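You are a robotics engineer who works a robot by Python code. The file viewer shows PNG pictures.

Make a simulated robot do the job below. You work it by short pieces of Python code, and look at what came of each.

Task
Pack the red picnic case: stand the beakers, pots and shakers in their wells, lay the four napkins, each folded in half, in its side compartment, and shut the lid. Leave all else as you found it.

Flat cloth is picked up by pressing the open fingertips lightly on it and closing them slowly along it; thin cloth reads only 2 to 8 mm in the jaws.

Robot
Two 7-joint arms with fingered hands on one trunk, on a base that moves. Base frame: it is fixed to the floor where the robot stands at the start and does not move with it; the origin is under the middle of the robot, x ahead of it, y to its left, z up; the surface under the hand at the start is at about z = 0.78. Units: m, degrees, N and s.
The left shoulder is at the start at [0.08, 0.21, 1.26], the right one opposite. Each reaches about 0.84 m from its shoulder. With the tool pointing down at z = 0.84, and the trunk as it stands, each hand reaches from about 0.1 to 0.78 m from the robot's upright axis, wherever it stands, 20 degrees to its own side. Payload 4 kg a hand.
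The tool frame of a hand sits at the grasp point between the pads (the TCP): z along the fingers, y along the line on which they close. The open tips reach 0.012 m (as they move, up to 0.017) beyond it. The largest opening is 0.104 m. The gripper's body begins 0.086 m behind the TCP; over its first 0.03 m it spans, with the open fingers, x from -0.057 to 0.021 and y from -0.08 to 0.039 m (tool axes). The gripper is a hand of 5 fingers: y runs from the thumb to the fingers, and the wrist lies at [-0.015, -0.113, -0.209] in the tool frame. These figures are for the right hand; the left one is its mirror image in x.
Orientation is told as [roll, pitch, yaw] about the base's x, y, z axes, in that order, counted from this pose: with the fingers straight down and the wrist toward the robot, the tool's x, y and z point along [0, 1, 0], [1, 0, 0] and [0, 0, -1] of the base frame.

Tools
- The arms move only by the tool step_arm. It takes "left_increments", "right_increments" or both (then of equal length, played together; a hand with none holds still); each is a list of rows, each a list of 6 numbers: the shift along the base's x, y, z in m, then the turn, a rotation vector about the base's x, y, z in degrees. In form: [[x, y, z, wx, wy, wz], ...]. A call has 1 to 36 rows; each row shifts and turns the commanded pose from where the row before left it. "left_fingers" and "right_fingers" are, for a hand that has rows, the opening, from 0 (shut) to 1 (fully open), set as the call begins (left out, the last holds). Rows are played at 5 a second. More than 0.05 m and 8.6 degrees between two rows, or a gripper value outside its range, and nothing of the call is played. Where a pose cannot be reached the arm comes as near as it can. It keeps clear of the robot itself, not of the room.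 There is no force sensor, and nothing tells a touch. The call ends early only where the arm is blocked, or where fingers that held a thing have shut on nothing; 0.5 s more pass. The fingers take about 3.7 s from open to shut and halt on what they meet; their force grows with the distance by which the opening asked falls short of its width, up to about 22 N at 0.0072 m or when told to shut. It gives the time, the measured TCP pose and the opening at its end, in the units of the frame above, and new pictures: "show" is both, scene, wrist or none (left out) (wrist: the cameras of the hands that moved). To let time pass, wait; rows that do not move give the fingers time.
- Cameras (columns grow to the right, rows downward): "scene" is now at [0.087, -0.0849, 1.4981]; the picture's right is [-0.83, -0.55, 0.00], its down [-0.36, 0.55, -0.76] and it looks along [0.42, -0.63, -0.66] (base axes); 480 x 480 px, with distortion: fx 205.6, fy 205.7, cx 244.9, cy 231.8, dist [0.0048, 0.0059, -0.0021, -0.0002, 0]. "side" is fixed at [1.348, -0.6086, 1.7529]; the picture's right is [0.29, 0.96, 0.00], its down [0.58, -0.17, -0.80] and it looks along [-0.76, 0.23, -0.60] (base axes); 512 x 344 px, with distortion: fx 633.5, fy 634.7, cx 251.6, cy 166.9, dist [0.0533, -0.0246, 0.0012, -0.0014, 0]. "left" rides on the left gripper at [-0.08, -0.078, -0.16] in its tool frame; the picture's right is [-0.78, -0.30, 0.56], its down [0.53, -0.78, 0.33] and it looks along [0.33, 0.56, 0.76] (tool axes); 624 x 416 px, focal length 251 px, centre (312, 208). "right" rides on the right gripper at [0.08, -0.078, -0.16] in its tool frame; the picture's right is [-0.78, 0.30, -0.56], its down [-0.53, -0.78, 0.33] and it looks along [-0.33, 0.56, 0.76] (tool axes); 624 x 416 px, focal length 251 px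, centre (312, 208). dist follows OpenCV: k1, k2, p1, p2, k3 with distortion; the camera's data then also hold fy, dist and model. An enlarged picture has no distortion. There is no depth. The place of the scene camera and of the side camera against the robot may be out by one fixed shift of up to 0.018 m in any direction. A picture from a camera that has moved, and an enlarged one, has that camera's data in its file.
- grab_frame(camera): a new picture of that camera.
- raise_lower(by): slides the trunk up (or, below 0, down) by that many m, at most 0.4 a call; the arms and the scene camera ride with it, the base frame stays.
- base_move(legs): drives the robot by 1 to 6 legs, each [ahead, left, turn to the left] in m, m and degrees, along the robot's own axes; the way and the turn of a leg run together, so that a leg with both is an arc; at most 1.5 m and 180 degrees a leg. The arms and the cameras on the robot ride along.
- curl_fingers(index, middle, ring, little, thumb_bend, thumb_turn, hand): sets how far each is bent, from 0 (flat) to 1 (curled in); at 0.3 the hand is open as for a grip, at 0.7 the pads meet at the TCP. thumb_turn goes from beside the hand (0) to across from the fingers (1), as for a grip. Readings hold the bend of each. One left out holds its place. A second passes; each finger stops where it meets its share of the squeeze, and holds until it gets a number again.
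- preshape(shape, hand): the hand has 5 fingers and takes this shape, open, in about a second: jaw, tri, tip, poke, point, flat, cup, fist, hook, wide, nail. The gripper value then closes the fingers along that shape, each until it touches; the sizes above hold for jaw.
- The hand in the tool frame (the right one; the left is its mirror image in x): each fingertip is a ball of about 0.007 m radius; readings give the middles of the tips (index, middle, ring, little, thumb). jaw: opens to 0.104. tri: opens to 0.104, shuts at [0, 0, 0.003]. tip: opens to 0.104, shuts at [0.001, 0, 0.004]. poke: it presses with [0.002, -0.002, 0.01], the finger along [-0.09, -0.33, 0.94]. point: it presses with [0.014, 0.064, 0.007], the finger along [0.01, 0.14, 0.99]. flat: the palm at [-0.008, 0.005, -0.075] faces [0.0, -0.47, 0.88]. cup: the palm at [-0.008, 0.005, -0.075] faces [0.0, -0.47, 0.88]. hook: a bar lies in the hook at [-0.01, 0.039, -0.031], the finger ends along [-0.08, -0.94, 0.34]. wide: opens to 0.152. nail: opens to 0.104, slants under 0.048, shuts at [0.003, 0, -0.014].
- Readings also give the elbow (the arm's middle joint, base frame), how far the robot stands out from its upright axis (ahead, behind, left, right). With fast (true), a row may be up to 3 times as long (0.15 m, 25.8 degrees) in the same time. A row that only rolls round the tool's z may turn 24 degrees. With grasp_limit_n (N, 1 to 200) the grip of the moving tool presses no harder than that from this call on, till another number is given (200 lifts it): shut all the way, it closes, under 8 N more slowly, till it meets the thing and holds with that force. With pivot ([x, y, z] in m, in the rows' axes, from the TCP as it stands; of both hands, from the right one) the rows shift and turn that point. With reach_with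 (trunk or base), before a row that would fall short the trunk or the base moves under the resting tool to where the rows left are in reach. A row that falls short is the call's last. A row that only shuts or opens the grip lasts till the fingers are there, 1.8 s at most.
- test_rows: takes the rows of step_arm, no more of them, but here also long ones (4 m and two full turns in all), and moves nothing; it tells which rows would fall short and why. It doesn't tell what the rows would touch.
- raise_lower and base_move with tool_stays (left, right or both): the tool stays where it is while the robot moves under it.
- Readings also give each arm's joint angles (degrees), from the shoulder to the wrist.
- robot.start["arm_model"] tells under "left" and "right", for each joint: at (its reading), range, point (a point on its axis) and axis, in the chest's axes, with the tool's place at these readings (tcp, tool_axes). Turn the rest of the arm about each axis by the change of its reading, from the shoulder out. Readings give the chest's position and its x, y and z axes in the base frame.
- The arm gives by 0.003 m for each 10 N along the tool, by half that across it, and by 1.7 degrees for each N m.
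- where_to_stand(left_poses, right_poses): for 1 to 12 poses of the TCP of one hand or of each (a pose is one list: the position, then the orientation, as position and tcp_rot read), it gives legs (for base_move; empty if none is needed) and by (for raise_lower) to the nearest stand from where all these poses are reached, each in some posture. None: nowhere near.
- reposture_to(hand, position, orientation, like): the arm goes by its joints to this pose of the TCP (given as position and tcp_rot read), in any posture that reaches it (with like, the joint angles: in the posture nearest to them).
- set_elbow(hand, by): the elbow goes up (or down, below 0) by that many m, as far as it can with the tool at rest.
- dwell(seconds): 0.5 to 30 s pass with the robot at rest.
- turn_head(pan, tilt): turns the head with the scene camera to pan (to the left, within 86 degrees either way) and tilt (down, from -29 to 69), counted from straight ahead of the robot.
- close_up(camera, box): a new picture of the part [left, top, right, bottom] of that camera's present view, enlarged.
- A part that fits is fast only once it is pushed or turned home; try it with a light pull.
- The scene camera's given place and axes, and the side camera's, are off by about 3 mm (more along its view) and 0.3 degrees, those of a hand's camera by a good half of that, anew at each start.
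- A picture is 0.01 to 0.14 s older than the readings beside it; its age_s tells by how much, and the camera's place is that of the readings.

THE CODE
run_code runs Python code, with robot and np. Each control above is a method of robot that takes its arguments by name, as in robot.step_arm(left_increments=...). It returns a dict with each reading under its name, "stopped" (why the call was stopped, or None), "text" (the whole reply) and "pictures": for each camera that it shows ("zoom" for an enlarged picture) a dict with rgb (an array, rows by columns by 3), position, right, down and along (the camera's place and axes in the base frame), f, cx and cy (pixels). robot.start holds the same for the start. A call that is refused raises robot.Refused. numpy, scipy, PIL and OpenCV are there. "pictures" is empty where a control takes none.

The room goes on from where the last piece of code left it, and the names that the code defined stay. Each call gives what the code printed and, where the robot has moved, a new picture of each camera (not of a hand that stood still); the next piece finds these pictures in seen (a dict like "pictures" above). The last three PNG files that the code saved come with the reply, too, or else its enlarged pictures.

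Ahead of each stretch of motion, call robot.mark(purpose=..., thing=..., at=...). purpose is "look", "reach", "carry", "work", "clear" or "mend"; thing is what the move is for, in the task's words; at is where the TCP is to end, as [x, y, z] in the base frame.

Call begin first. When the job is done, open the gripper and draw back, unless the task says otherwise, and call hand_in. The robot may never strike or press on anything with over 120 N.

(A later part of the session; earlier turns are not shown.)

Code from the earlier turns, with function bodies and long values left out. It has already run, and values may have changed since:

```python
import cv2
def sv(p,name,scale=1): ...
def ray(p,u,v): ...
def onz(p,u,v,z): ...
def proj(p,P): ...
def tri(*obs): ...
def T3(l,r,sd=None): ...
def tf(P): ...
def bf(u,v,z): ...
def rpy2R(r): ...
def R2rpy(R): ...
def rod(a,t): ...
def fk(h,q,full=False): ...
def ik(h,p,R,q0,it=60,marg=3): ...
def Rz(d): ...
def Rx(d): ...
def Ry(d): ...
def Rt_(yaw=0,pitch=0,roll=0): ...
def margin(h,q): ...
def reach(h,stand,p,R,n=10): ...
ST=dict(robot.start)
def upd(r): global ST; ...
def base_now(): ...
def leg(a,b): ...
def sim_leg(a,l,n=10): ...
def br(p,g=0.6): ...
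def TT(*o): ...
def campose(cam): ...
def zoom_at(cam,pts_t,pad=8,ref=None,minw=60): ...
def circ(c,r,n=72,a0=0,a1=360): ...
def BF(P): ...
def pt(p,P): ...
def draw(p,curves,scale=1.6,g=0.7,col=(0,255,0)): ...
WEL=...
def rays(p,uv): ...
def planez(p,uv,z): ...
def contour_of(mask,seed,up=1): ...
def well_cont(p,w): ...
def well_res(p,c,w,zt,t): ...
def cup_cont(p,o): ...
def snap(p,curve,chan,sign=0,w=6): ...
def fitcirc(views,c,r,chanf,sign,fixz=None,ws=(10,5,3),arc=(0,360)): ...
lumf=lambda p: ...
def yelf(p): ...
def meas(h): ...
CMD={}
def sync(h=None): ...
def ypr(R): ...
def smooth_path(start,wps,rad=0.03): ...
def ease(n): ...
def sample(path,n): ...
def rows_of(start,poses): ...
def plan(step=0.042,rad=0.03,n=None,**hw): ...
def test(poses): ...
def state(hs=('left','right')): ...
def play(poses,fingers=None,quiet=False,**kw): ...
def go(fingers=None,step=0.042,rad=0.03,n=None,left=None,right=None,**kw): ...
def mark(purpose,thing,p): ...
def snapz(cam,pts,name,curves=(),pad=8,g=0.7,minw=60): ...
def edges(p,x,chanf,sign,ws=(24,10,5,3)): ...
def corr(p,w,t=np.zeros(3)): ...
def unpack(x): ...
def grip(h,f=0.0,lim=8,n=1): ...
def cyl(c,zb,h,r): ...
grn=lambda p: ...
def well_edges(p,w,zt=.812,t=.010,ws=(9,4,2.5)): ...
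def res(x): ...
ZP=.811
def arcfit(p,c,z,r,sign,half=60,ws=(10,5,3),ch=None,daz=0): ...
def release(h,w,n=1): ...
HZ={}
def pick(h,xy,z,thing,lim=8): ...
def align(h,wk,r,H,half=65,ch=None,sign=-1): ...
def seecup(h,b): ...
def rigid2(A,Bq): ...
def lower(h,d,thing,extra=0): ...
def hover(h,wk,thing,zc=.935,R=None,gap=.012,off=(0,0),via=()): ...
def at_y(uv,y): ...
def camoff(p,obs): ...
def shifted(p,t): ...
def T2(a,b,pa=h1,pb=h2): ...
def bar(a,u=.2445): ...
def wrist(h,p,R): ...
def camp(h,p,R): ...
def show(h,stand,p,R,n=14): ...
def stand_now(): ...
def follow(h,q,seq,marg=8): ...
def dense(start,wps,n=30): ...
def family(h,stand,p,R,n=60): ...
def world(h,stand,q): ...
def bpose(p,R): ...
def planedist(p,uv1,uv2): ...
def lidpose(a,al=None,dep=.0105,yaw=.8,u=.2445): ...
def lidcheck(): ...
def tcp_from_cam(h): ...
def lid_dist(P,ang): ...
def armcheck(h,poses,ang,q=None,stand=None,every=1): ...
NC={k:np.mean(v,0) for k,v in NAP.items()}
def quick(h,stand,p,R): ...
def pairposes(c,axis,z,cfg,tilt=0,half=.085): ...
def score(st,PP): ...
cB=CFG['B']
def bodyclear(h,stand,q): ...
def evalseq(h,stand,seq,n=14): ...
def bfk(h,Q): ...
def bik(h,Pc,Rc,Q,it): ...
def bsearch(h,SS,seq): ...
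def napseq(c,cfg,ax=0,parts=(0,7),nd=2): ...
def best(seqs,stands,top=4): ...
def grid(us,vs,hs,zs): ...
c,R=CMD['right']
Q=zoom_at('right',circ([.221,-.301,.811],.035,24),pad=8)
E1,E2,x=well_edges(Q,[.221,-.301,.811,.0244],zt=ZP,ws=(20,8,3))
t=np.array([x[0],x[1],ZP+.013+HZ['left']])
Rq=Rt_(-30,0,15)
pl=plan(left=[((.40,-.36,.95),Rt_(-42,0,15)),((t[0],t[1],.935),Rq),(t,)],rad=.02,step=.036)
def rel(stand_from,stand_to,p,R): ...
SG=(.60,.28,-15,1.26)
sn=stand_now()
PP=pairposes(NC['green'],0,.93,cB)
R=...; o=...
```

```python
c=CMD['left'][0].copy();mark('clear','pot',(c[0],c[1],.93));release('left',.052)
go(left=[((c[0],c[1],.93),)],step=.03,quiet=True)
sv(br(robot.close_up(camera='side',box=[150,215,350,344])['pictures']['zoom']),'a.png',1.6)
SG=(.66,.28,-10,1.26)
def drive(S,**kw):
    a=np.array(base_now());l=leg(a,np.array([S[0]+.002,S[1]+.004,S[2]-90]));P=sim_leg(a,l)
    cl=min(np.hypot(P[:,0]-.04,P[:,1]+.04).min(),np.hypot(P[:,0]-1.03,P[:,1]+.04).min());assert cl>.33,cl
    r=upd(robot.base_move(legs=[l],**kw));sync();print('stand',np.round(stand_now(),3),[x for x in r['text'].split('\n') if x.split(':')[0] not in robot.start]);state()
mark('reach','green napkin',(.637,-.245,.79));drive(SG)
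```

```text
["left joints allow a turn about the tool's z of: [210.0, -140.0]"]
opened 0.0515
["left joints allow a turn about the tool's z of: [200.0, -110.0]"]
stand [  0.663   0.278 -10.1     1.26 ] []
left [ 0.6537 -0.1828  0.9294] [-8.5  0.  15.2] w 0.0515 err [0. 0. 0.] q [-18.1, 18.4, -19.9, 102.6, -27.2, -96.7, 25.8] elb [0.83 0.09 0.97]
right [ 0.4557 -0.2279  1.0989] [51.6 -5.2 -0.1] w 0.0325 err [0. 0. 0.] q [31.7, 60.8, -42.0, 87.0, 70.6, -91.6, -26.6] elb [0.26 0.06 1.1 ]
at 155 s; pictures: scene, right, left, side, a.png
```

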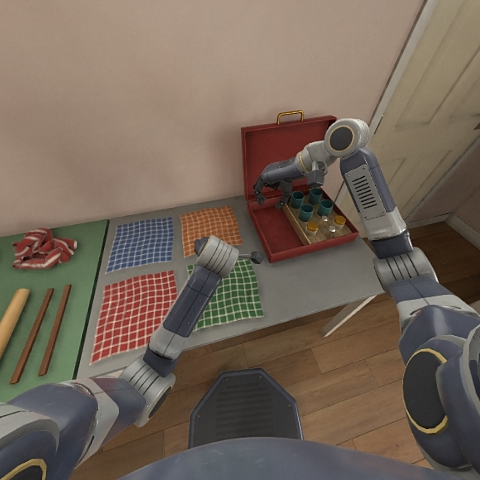

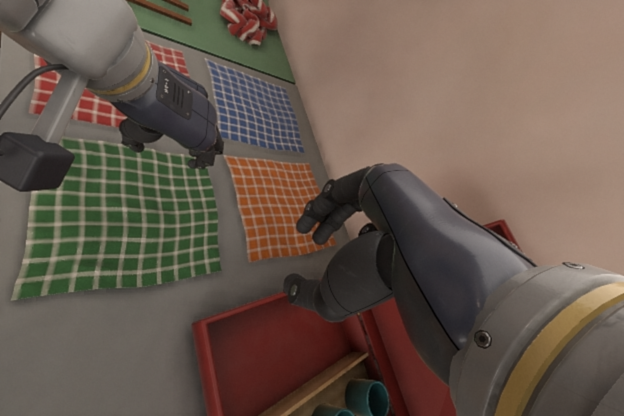

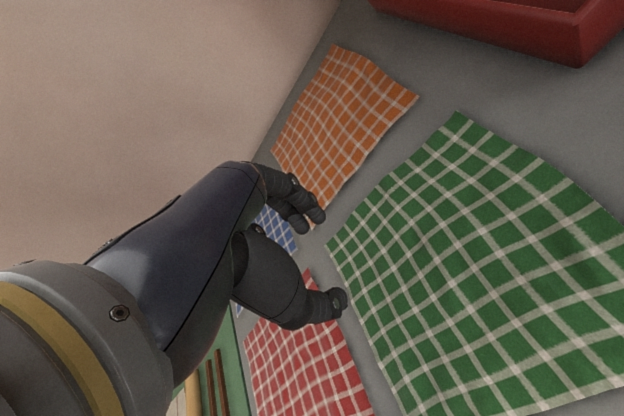

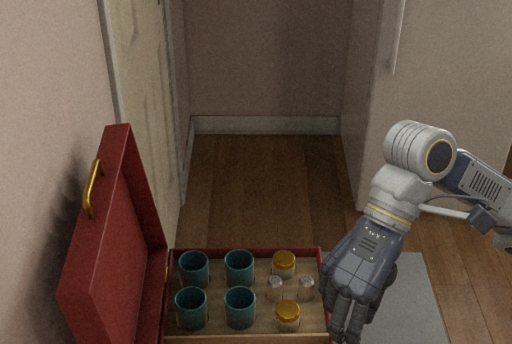

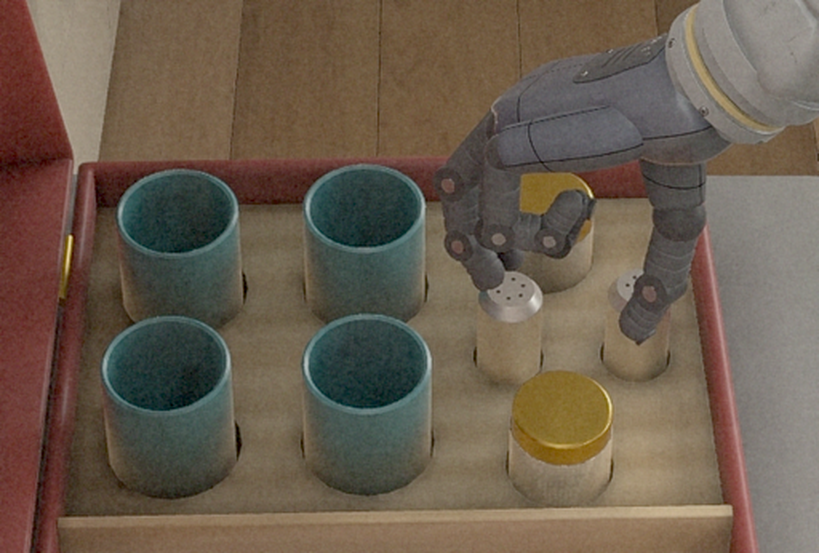

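```python
def topview(p,u0,u1,v0,v1,z,ppm=2000,g=.7,grid=.05,marks=()):
    """robot's-eye top view: left = +u, up = -v"""
    W=int((u1-u0)*ppm);H=int((v1-v0)*ppm);uu,vv=np.meshgrid(u1-(np.arange(W)+.5)/ppm,v0+(np.arange(H)+.5)/ppm)
    P=BF(np.c_[uu.ravel(),vv.ravel(),np.full(uu.size,z)]);uv=proj(p,P).astype(np.float32);uv[((P-p['position'])@p['along'])<=0]=-9
    im=cv2.remap(br(p,g),uv[:,0].reshape(H,W),uv[:,1].reshape(H,W),cv2.INTER_CUBIC)
    if grid:
        for u in np.arange(np.ceil(u0/grid)*grid,u1,grid):
            x=int((u1-u)*ppm);cv2.line(im,(x,0),(x,10),(255,255,0),1);cv2.putText(im,'%.2f'%u,(x-16,22),0,.4,(255,255,0),1)
        for v in np.arange(np.ceil(v0/grid)*grid,v1,grid):
            y=int((v-v0)*ppm);cv2.line(im,(0,y),(10,y),(255,255,0),1);cv2.putText(im,'%.2f'%v,(12,y+4),0,.4,(255,255,0),1)
    for m in marks: cv2.drawMarker(im,(int((u1-m[0])*ppm),int((m[1]-v0)*ppm)),(255,0,255),cv2.MARKER_CROSS,12,1)
    return im
def box_pts(u0,u1,v0,v1,z): return [[u,v,z] for u in (u0,u1) for v in (v0,v1)]
bx=(.48,.80,-.32,0.0);ZN=.780
NR=zoom_at('right',box_pts(*bx,ZN));NL=campose('left')
sv(np.hstack([topview(NR,*bx,ZN),topview(NL,*bx,ZN)]),'a.png')
sv(br(NR),'b.png',1.6)
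```

```text
at 155 s; pictures: a.png, b.png
```

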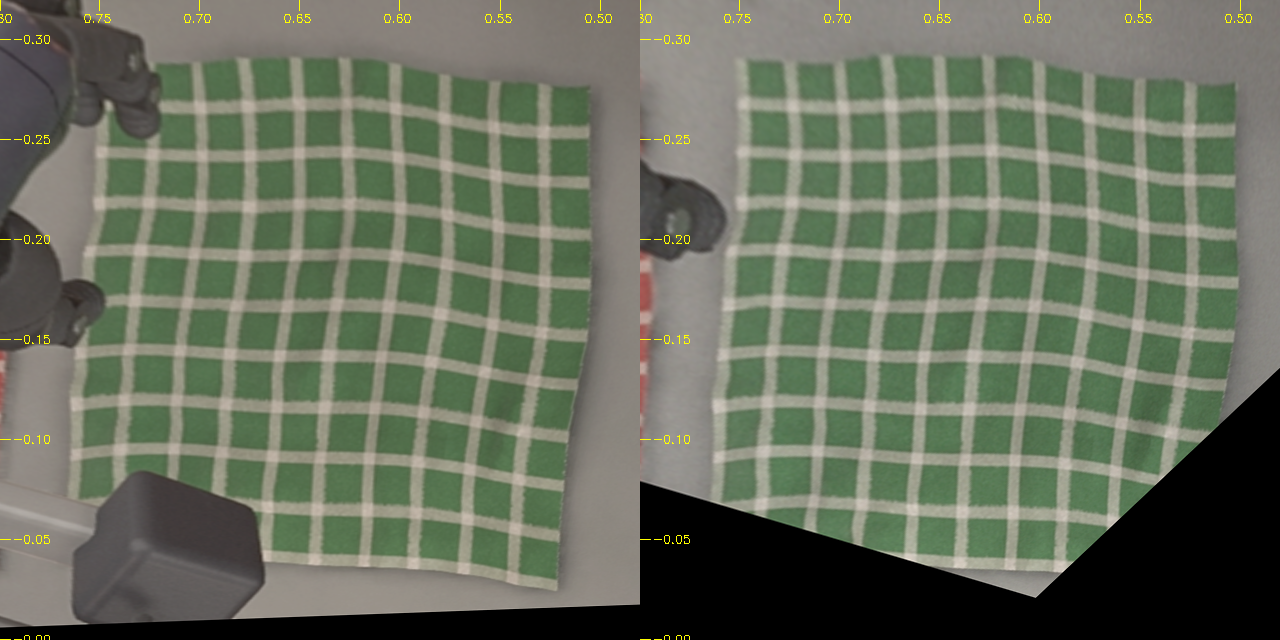

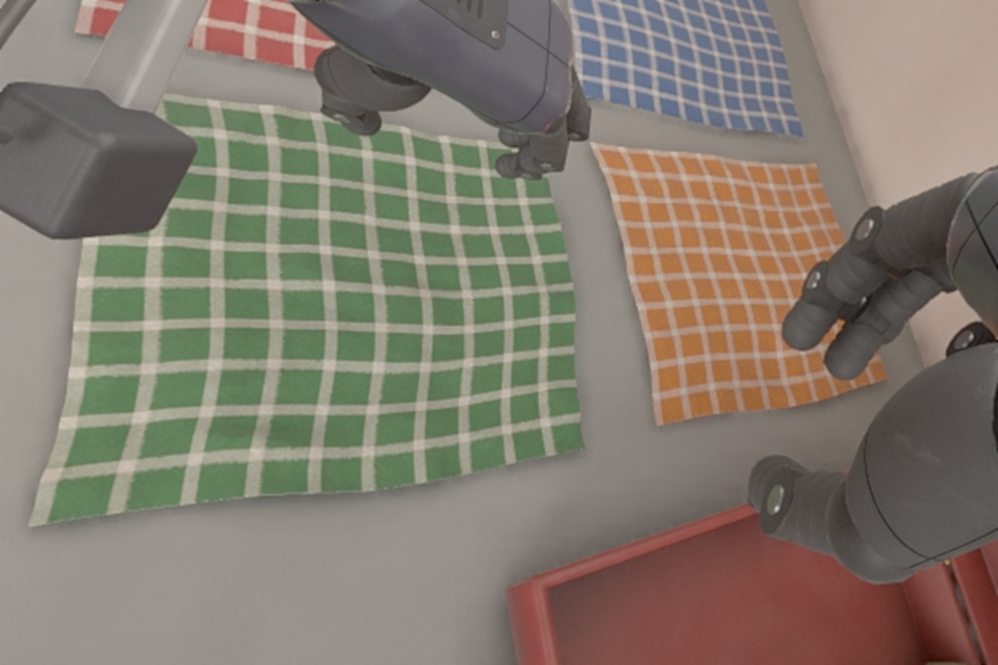

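```python
def ikw(h,stand,p,R,q0,marg=3):
    Rc=Rz(-90+stand[2]);return ik(h,Rc.T@(np.array(p)-[stand[0],stand[1],stand[3]]),Rc.T@R,q0,marg=marg)
cG=np.array([.6345,-.164]);axG=-5
PP=pairposes(cG,axG,.85,cB);sn=stand_now()
ql,e=ikw('left',sn,*PP['left'],[28,45,-62,66,72,-72,-62]);print(ql.round(),e)
qa=np.array(ST['left_joint angles']);T=np.array([world('left',sn,qa+(ql-qa)*f)[0] for f in np.linspace(0,1,10)]);print(T.round(3).T)
pl=plan(right=[(PP['right'][0]+[-.03,-.01,.07],Rt_(80)),PP['right']],rad=.03)
o=follow('right',ST['right_joint angles'],[(sn,p,R) for p,R in pl['right']],marg=3);print(o[-1],min(margin('right',x[0]) for x in o))
```

```text
[ 24.  47. -61.  61.  73. -71. -65.] 3.8802215259447845e-05
[[ 0.656  0.629  0.609  0.595  0.587  0.585  0.588  0.596  0.609  0.627]
 [-0.182 -0.185 -0.187 -0.189 -0.193 -0.198 -0.205 -0.215 -0.23  -0.249]
 [ 0.931  0.915  0.901  0.889  0.878  0.869  0.861  0.856  0.852  0.85 ]]
(array([ 28.0448,  26.313 , -70.7969,  91.7231,  53.5744, -75.7727, -50.822 ]), np.float64(1.3852451622711317e-05), array([0.3516, 0.1494, 0.9896])) 23.743392933792578
at 155 s; pictures: none, as the robot has not moved
```

```python
mark('reach','green napkin',(*PP['left'][0][:2],.79))
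pos,ori=bpose(*PP['left']);r=upd(robot.reposture_to(hand='left',position=pos,orientation=ori,like=[float(x) for x in ql]));CMD['left']=PP['left']
mark('reach','green napkin',(*PP['right'][0][:2],.79))
P2=pairposes(cG,axG,.815,cB)
pl=plan(right=[(P2['right'][0]+[-.03,-.01,.09],Rt_(80)),(P2['right'][0]+[0,0,.03],P2['right'][1]),P2['right']],left=[P2['left']],rad=.03,step=.038)
play(pl,fingers={'left':.045/.104,'right':.045/.104})
def tips(h):
    p,R=meas(h);return p+np.array(ST[h+'_fingertips'])[[0,1,4]]@R.T
def napview(bx,z=ZN,marks=(),name='a.png'):
    a=campose('right');b=campose('left');sv(np.hstack([topview(a,*bx,z,marks=marks),topview(b,*bx,z,marks=marks)]),name)
print(tips('left'),tips('right'))
napview(bx,marks=list(tips('left'))+list(tips('right')))
```

```text
["left joints allow a turn about the tool's z of: [50.0, -110.0]", "right joints allow a turn about the tool's z of: [70.0, -150.0]"]
right [ 0.6424 -0.0794  0.8163] [85.1  0.1  0.2] w 0.0435 err [ 0.0005 -0.0001  0.0013] q [28.4, 23.8, -71.8, 87.3, 52.2, -72.2, -54.8] elb [0.36 0.16 0.98]
left [ 0.6275 -0.2484  0.8154] [-95.   -0.1  -0.1] w 0.0452 err [0.0004 0.0002 0.0004] q [22.3, 44.3, -59.2, 56.7, 71.6, -68.5, -69.5] elb [ 0.92 -0.03  1.04]
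[[ 0.5983 -0.2379  0.811 ]
 [ 0.5969 -0.2542  0.8108]
 [ 0.6573 -0.2508  0.8127]] [[ 0.672  -0.0731  0.8124]
 [ 0.6713 -0.0914  0.812 ]
 [ 0.6128 -0.0768  0.8133]]
at 162 s; pictures: scene, right, left, side, a.png
```

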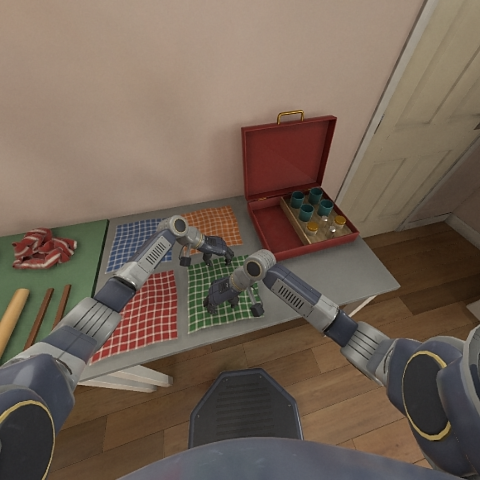

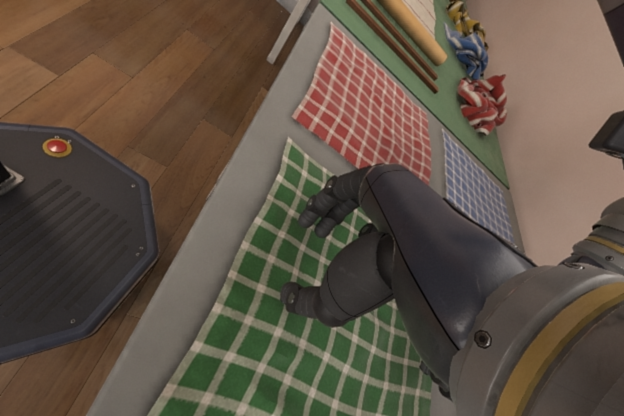

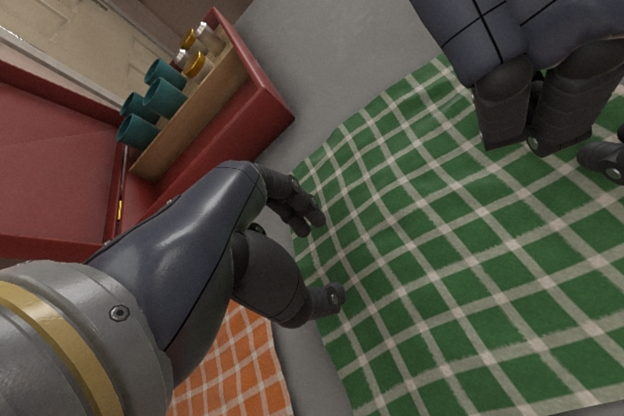

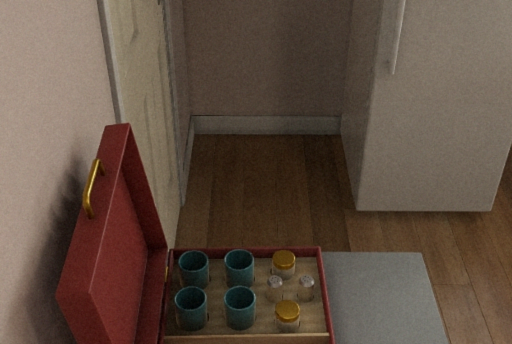

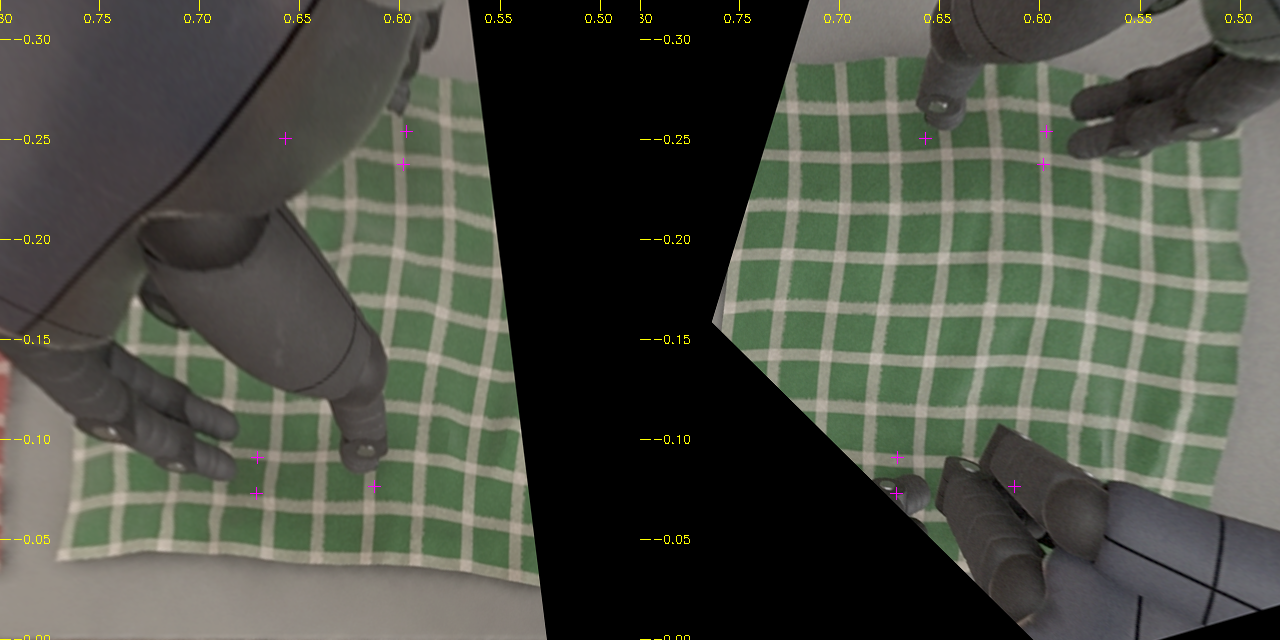

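```python
def both_z(zs,dz=None):
    dz=dz or {}
    return {h:[(np.array([*CMD[h][0][:2],z+dz.get(h,0)]),CMD[h][1]) for z in zs] for h in ('left','right')}
mark('work','green napkin',(*cG,.789))
play(both_z((.803,.795,.791,.7885),{'right':-.0008}))
print(tips('left'),tips('right'))
def handzoom(names=('a.png','b.png'),boxes=None):
    a=robot.close_up(camera='left',box=[240,160,450,340])['pictures']['zoom'];b=robot.close_up(camera='right',box=[174,160,384,340])['pictures']['zoom']
    sv(np.hstack([br(a),br(b)]),names[0],1.3)
handzoom()
```

```text
["left joints allow a turn about the tool's z of: [40.0, -110.0]", "right joints allow a turn about the tool's z of: [60.0, -150.0]"]
left [ 0.627  -0.2492  0.7917] [-95.   -0.1   0.1] w 0.0455 err [-0.0001 -0.0005  0.0032] q [20.3, 43.4, -58.4, 51.8, 72.2, -65.9, -73.4] elb [ 0.91 -0.03  1.03]
right [ 0.6431 -0.0792  0.792 ] [85.1 -0.1  0.1] w 0.044 err [0.0012 0.0001 0.0043] q [28.4, 22.3, -72.0, 83.3, 52.0, -68.9, -58.4] elb [0.36 0.17 0.98]
[[ 0.5991 -0.2379  0.7882]
 [ 0.5976 -0.2543  0.7877]
 [ 0.6582 -0.2524  0.7886]] [[ 0.6726 -0.0729  0.7882]
 [ 0.672  -0.0912  0.7878]
 [ 0.6135 -0.0766  0.7888]]
at 163 s; pictures: scene, right, left, side, a.png
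```

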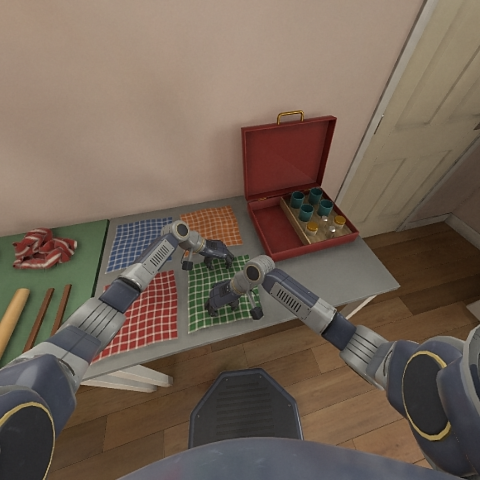

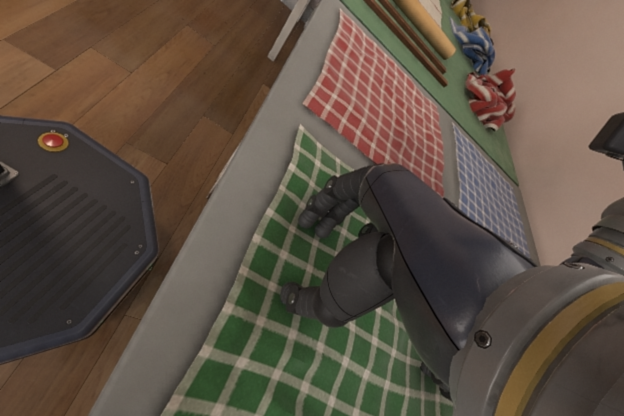

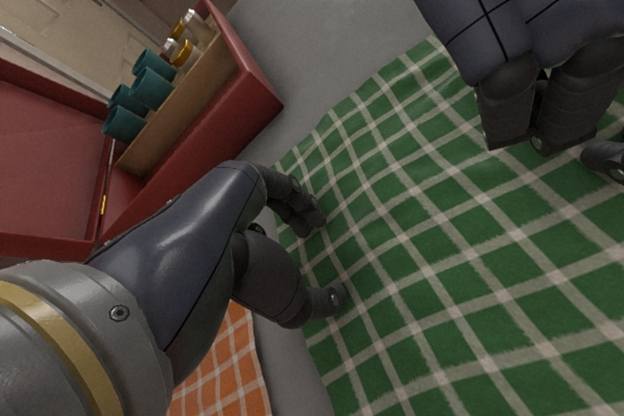

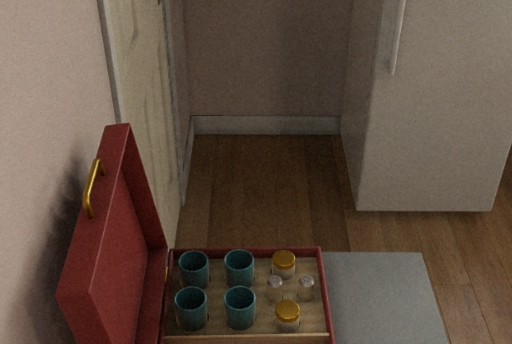

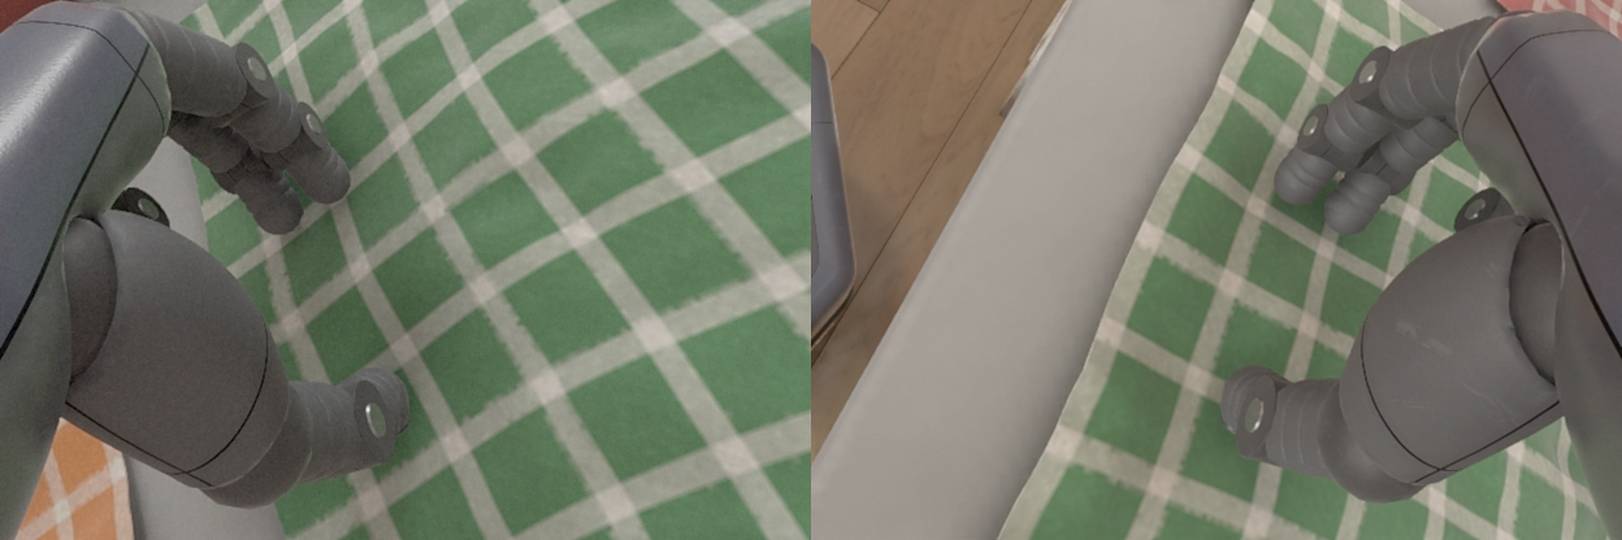

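```python
play({h:[CMD[h]]*2 for h in ('left','right')},fingers={'left':0,'right':0},grasp_limit_n=200)
print(ST['left_fingertips'],ST['right_fingertips'])
handzoom();napview(bx,name='b.png')
snapz('scene',box_pts(*bx,ZN),'c.png')
```

```text
STOPPED: stopped in row 1 (right hand): the held thing left the tool; the commanded pose is now the measured one
["left joints allow a turn about the tool's z of: [40.0, -110.0]", "right joints allow a turn about the tool's z of: [60.0, -130.0]", 'stopped in row 1 (right hand): the held thing left the tool; the commanded pose is now the measured one']
left [ 0.6257 -0.2487  0.7914] [-95.   -0.4   0. ] w 0.0075 err [-0.0014 -0.      0.0029] q [20.4, 43.2, -58.3, 52.1, 72.2, -65.9, -73.3] elb [ 0.91 -0.03  1.03]
right [ 0.6435 -0.0791  0.793 ] [85.1  0.1  0.3] w 0.0 err [0.0016 0.0002 0.0053] q [28.1, 22.4, -72.0, 83.6, 51.9, -69.3, -57.8] elb [0.36 0.16 0.98]
[[-0.0064, 0.0091, 0.0011], [0.01, -0.011, -0.0029], [0.025, -0.0072, -0.0602], [0.0351, -0.008, -0.0662], [-0.0032, 0.0006, -0.004]] [[0.0091, 0.0009, 0.004], [-0.009, 0.0021, 0.0037], [-0.0244, -0.0068, -0.0553], [-0.0373, -0.0089, -0.0619], [0.0, -0.0082, 0.0034]]
at 170 s; pictures: scene, right, left, side, a.png, b.png, c.png
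```

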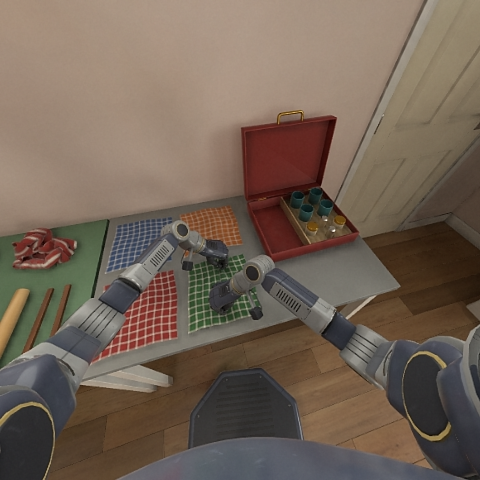

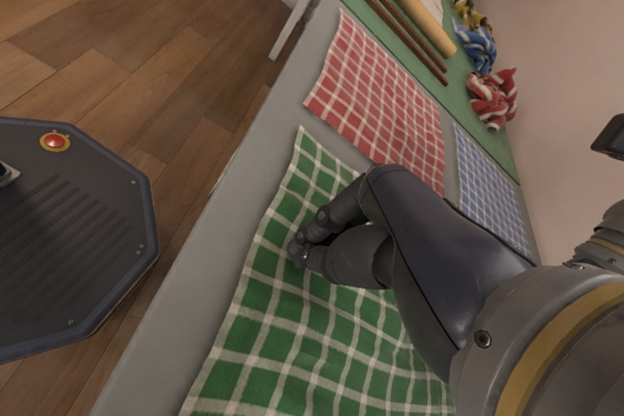

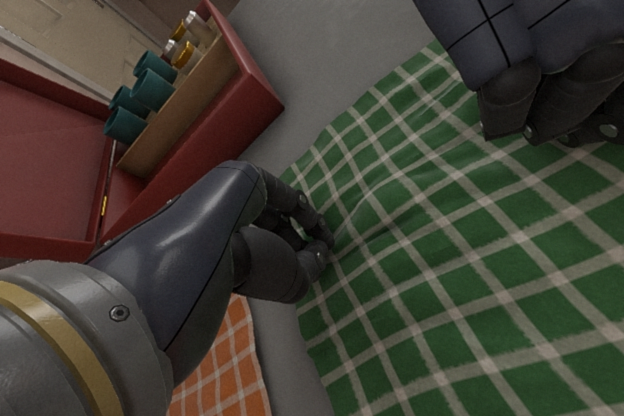

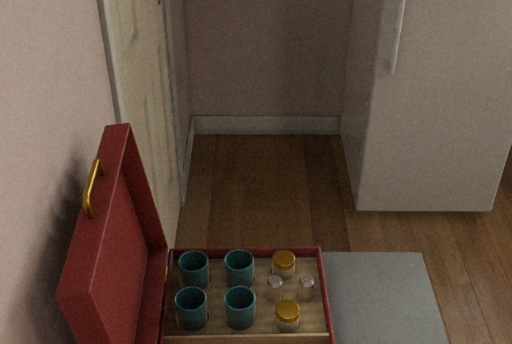

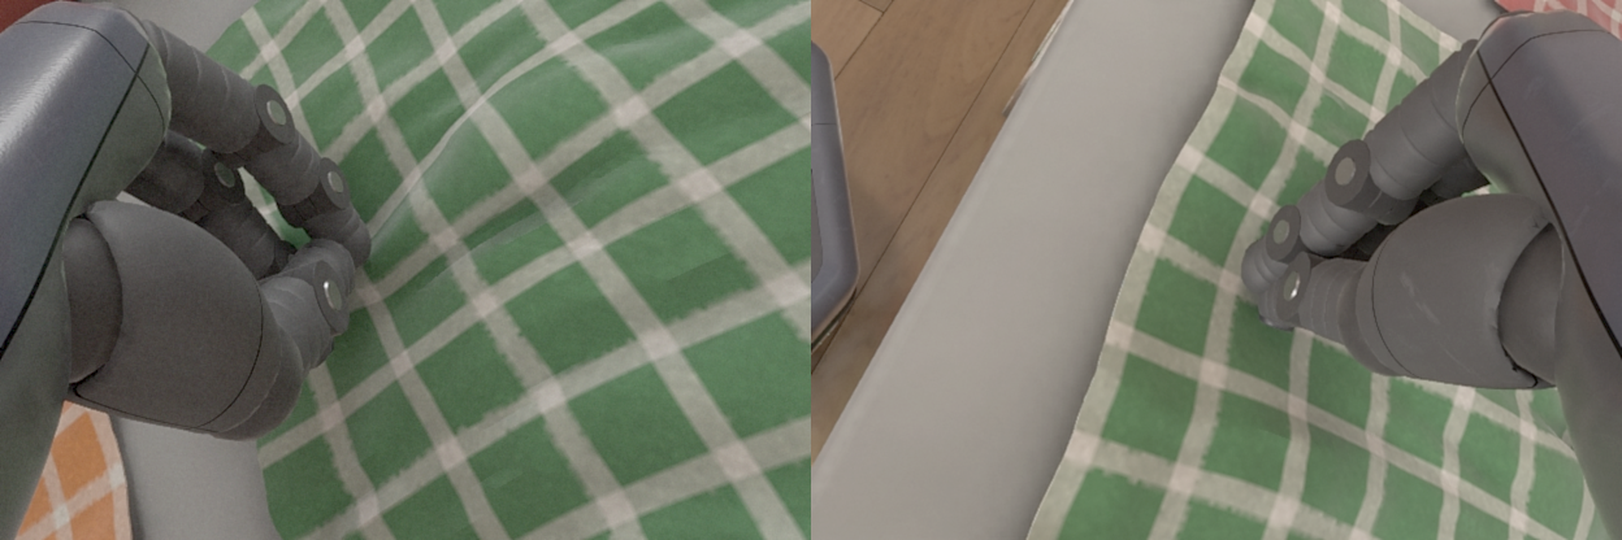

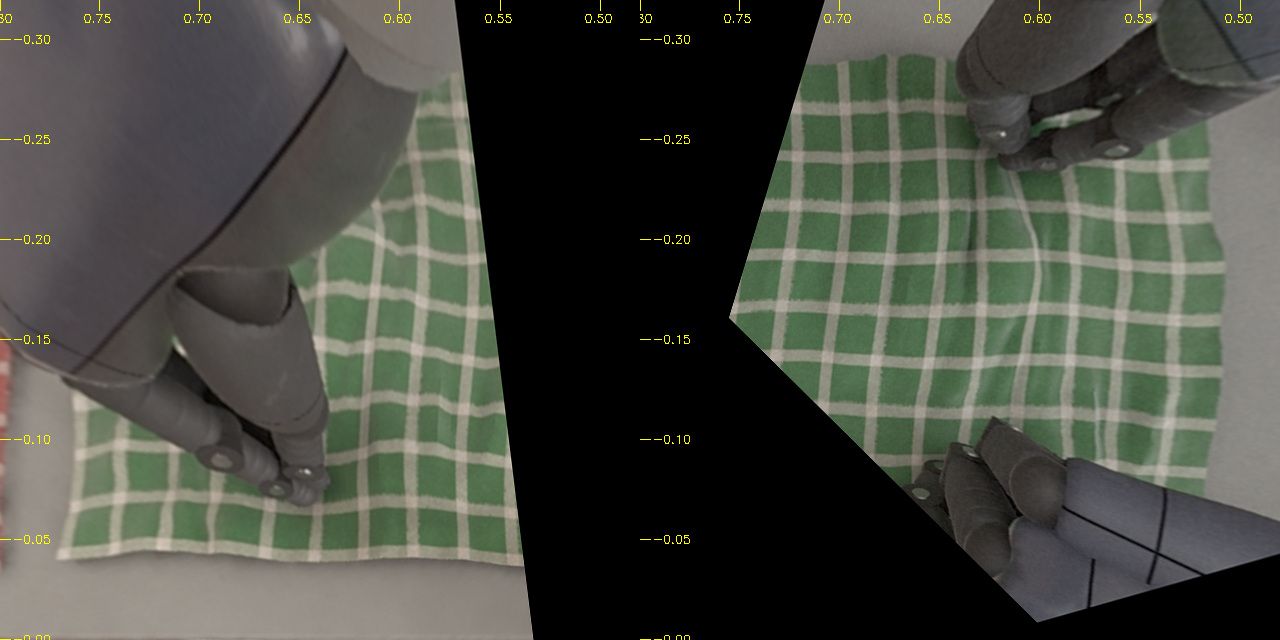

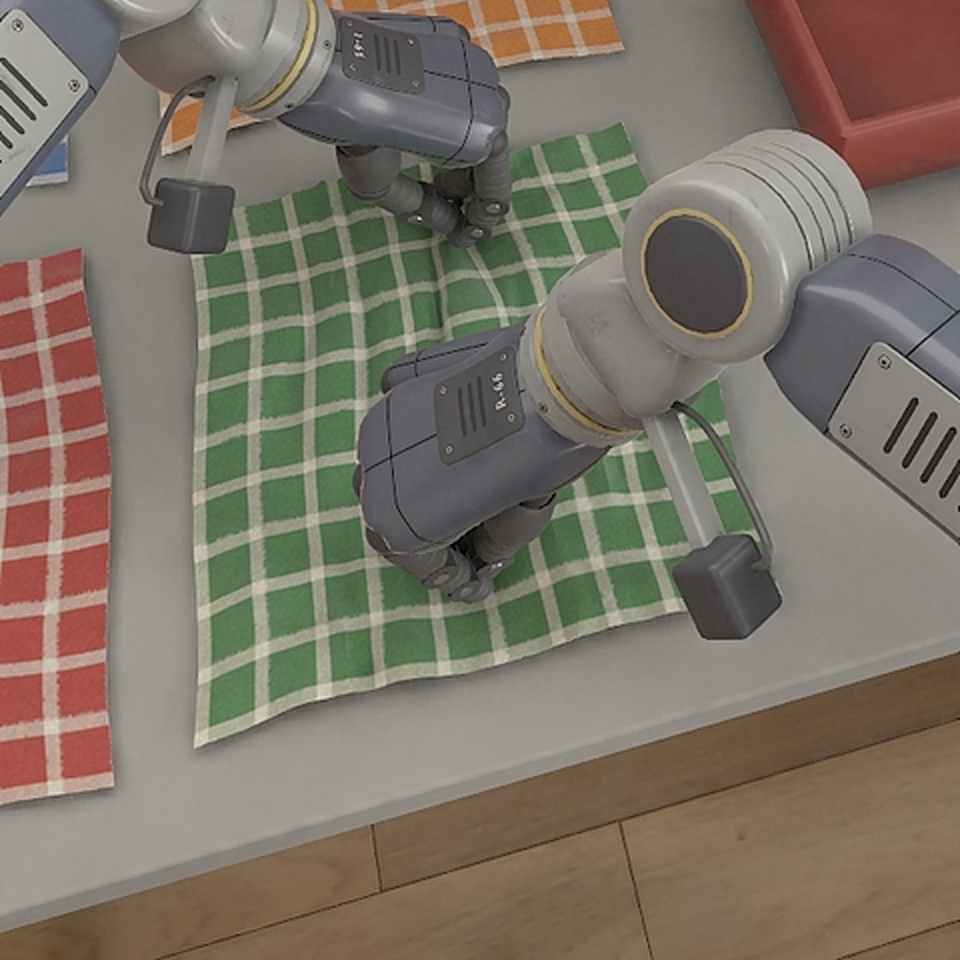

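```python
sync()
mark('mend','green napkin',(*cG,.807))
play(both_z((.797,.803,.807)))
print(ST['left_fingertips'],ST['right_fingertips'])
handzoom();napview(bx,name='b.png')
snapz('scene',box_pts(*bx,ZN),'c.png')
```

```text
["left joints allow a turn about the tool's z of: [50.0, -110.0]", "right joints allow a turn about the tool's z of: [70.0, -130.0]"]
left [ 0.6259 -0.2491  0.8066] [-95.   -0.4   0. ] w 0.002 err [ 0.0002 -0.0005 -0.0004] q [21.4, 43.7, -58.2, 54.9, 71.5, -67.6, -71.1] elb [ 0.91 -0.03  1.04]
right [ 0.6436 -0.0799  0.8055] [85.1  0.1  0.2] w 0.0 err [ 0.0001 -0.0008 -0.0015] q [28.0, 23.1, -71.5, 85.5, 51.9, -70.9, -56.3] elb [0.36 0.16 0.98]
[[-0.0084, 0.0065, 0.0033], [0.0103, -0.0104, -0.0017], [0.0247, -0.004, -0.0657], [0.0361, -0.0057, -0.0708], [-0.0019, 0.0027, -0.0027]] [[0.01, 0.0052, 0.0049], [-0.009, 0.0021, 0.0037], [-0.0251, -0.0055, -0.0598], [-0.0363, -0.0075, -0.0649], [0.0003, -0.0051, 0.0034]]
at 172 s; pictures: scene, right, left, side, a.png, b.png, c.png
```

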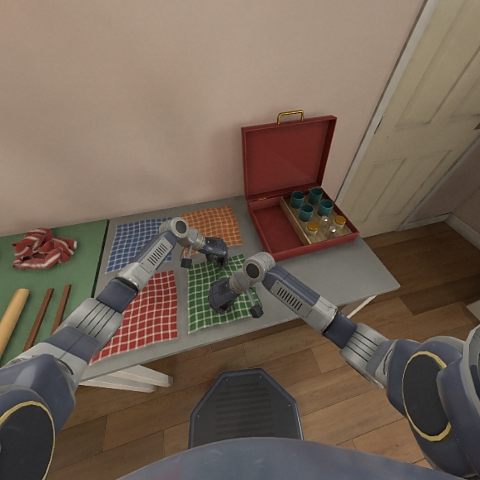

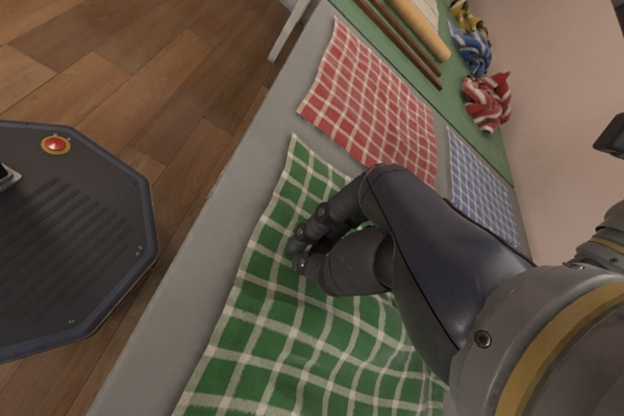

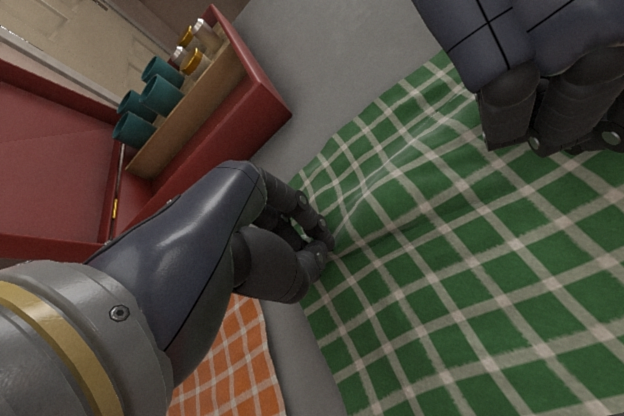

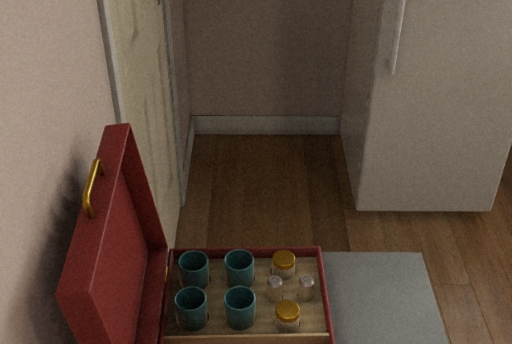

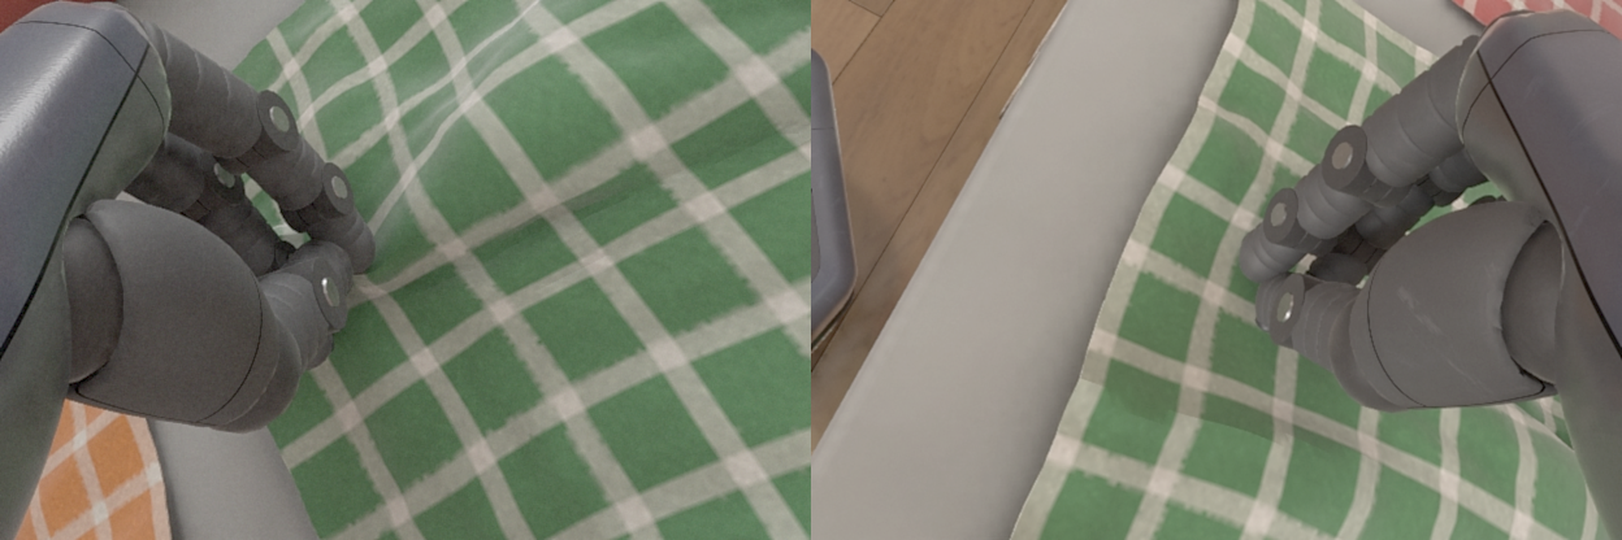

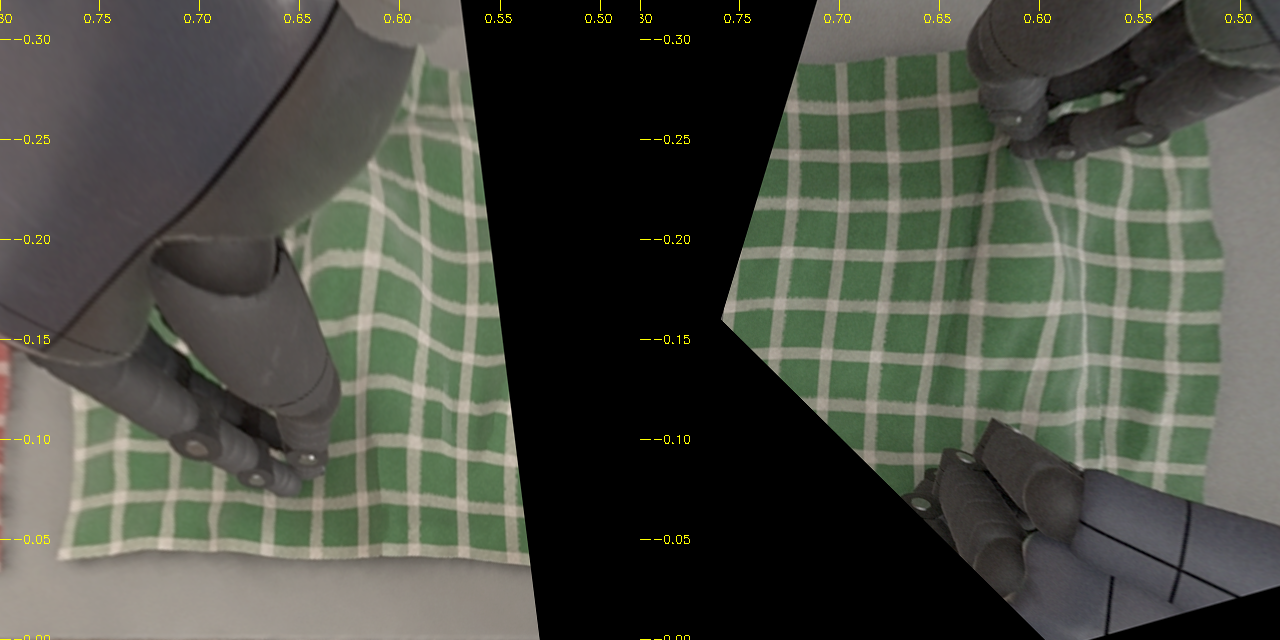

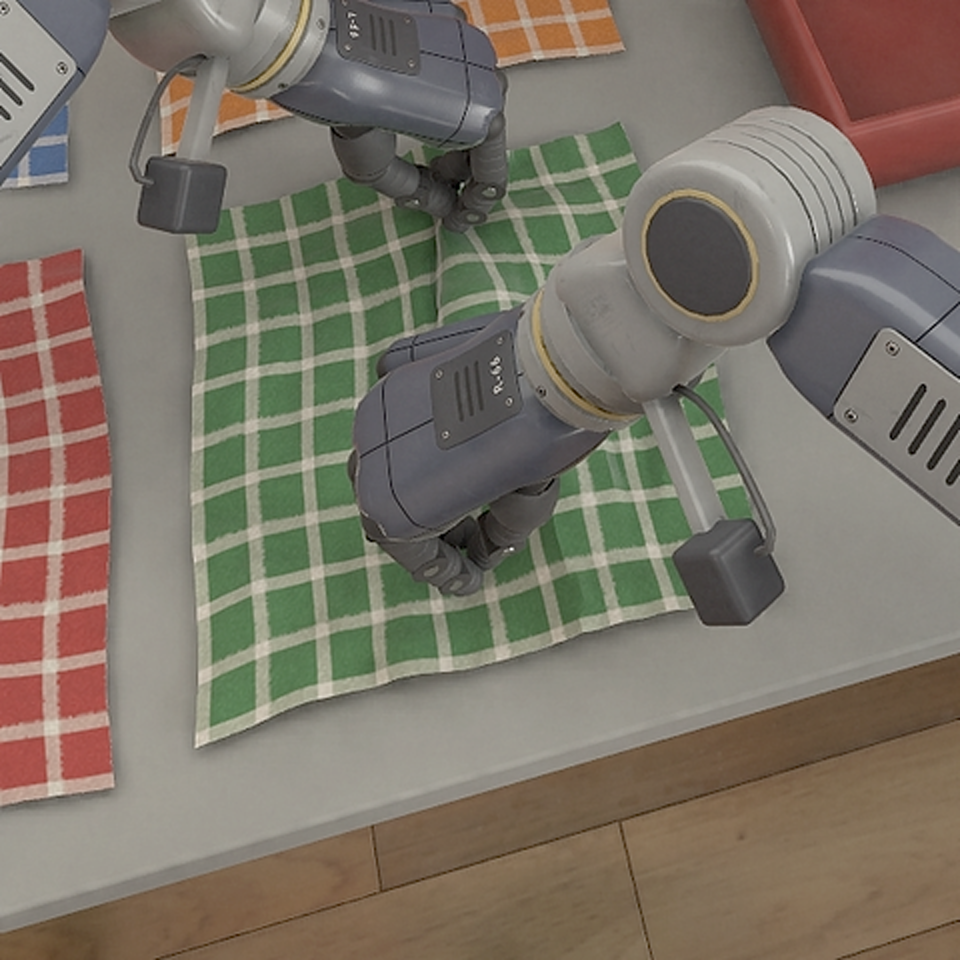

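```python
p=meas('left')[0]
a=zoom_at('scene',[p+[.03,.03,-.03],p-[.03,.03,-.02]],pad=4,minw=50);sv(br(a,.6),'a.png',2)
b=robot.close_up(camera='left',box=[280,205,384,295])['pictures']['zoom'];sv(br(b,.55),'b.png',1.6)
c=robot.close_up(camera='right',box=[330,290,500,416])['pictures']['zoom'];sv(br(c,.6),'c.png',1.6)
print(ST['left_bend'],ST['right_bend'])
```

```text
[0.71, 0.76, 1.0, 1.0, 0.69, 1.0] [0.67, 0.71, 0.98, 0.99, 0.7, 1.0]
at 172 s; pictures: a.png, b.png, c.png
```

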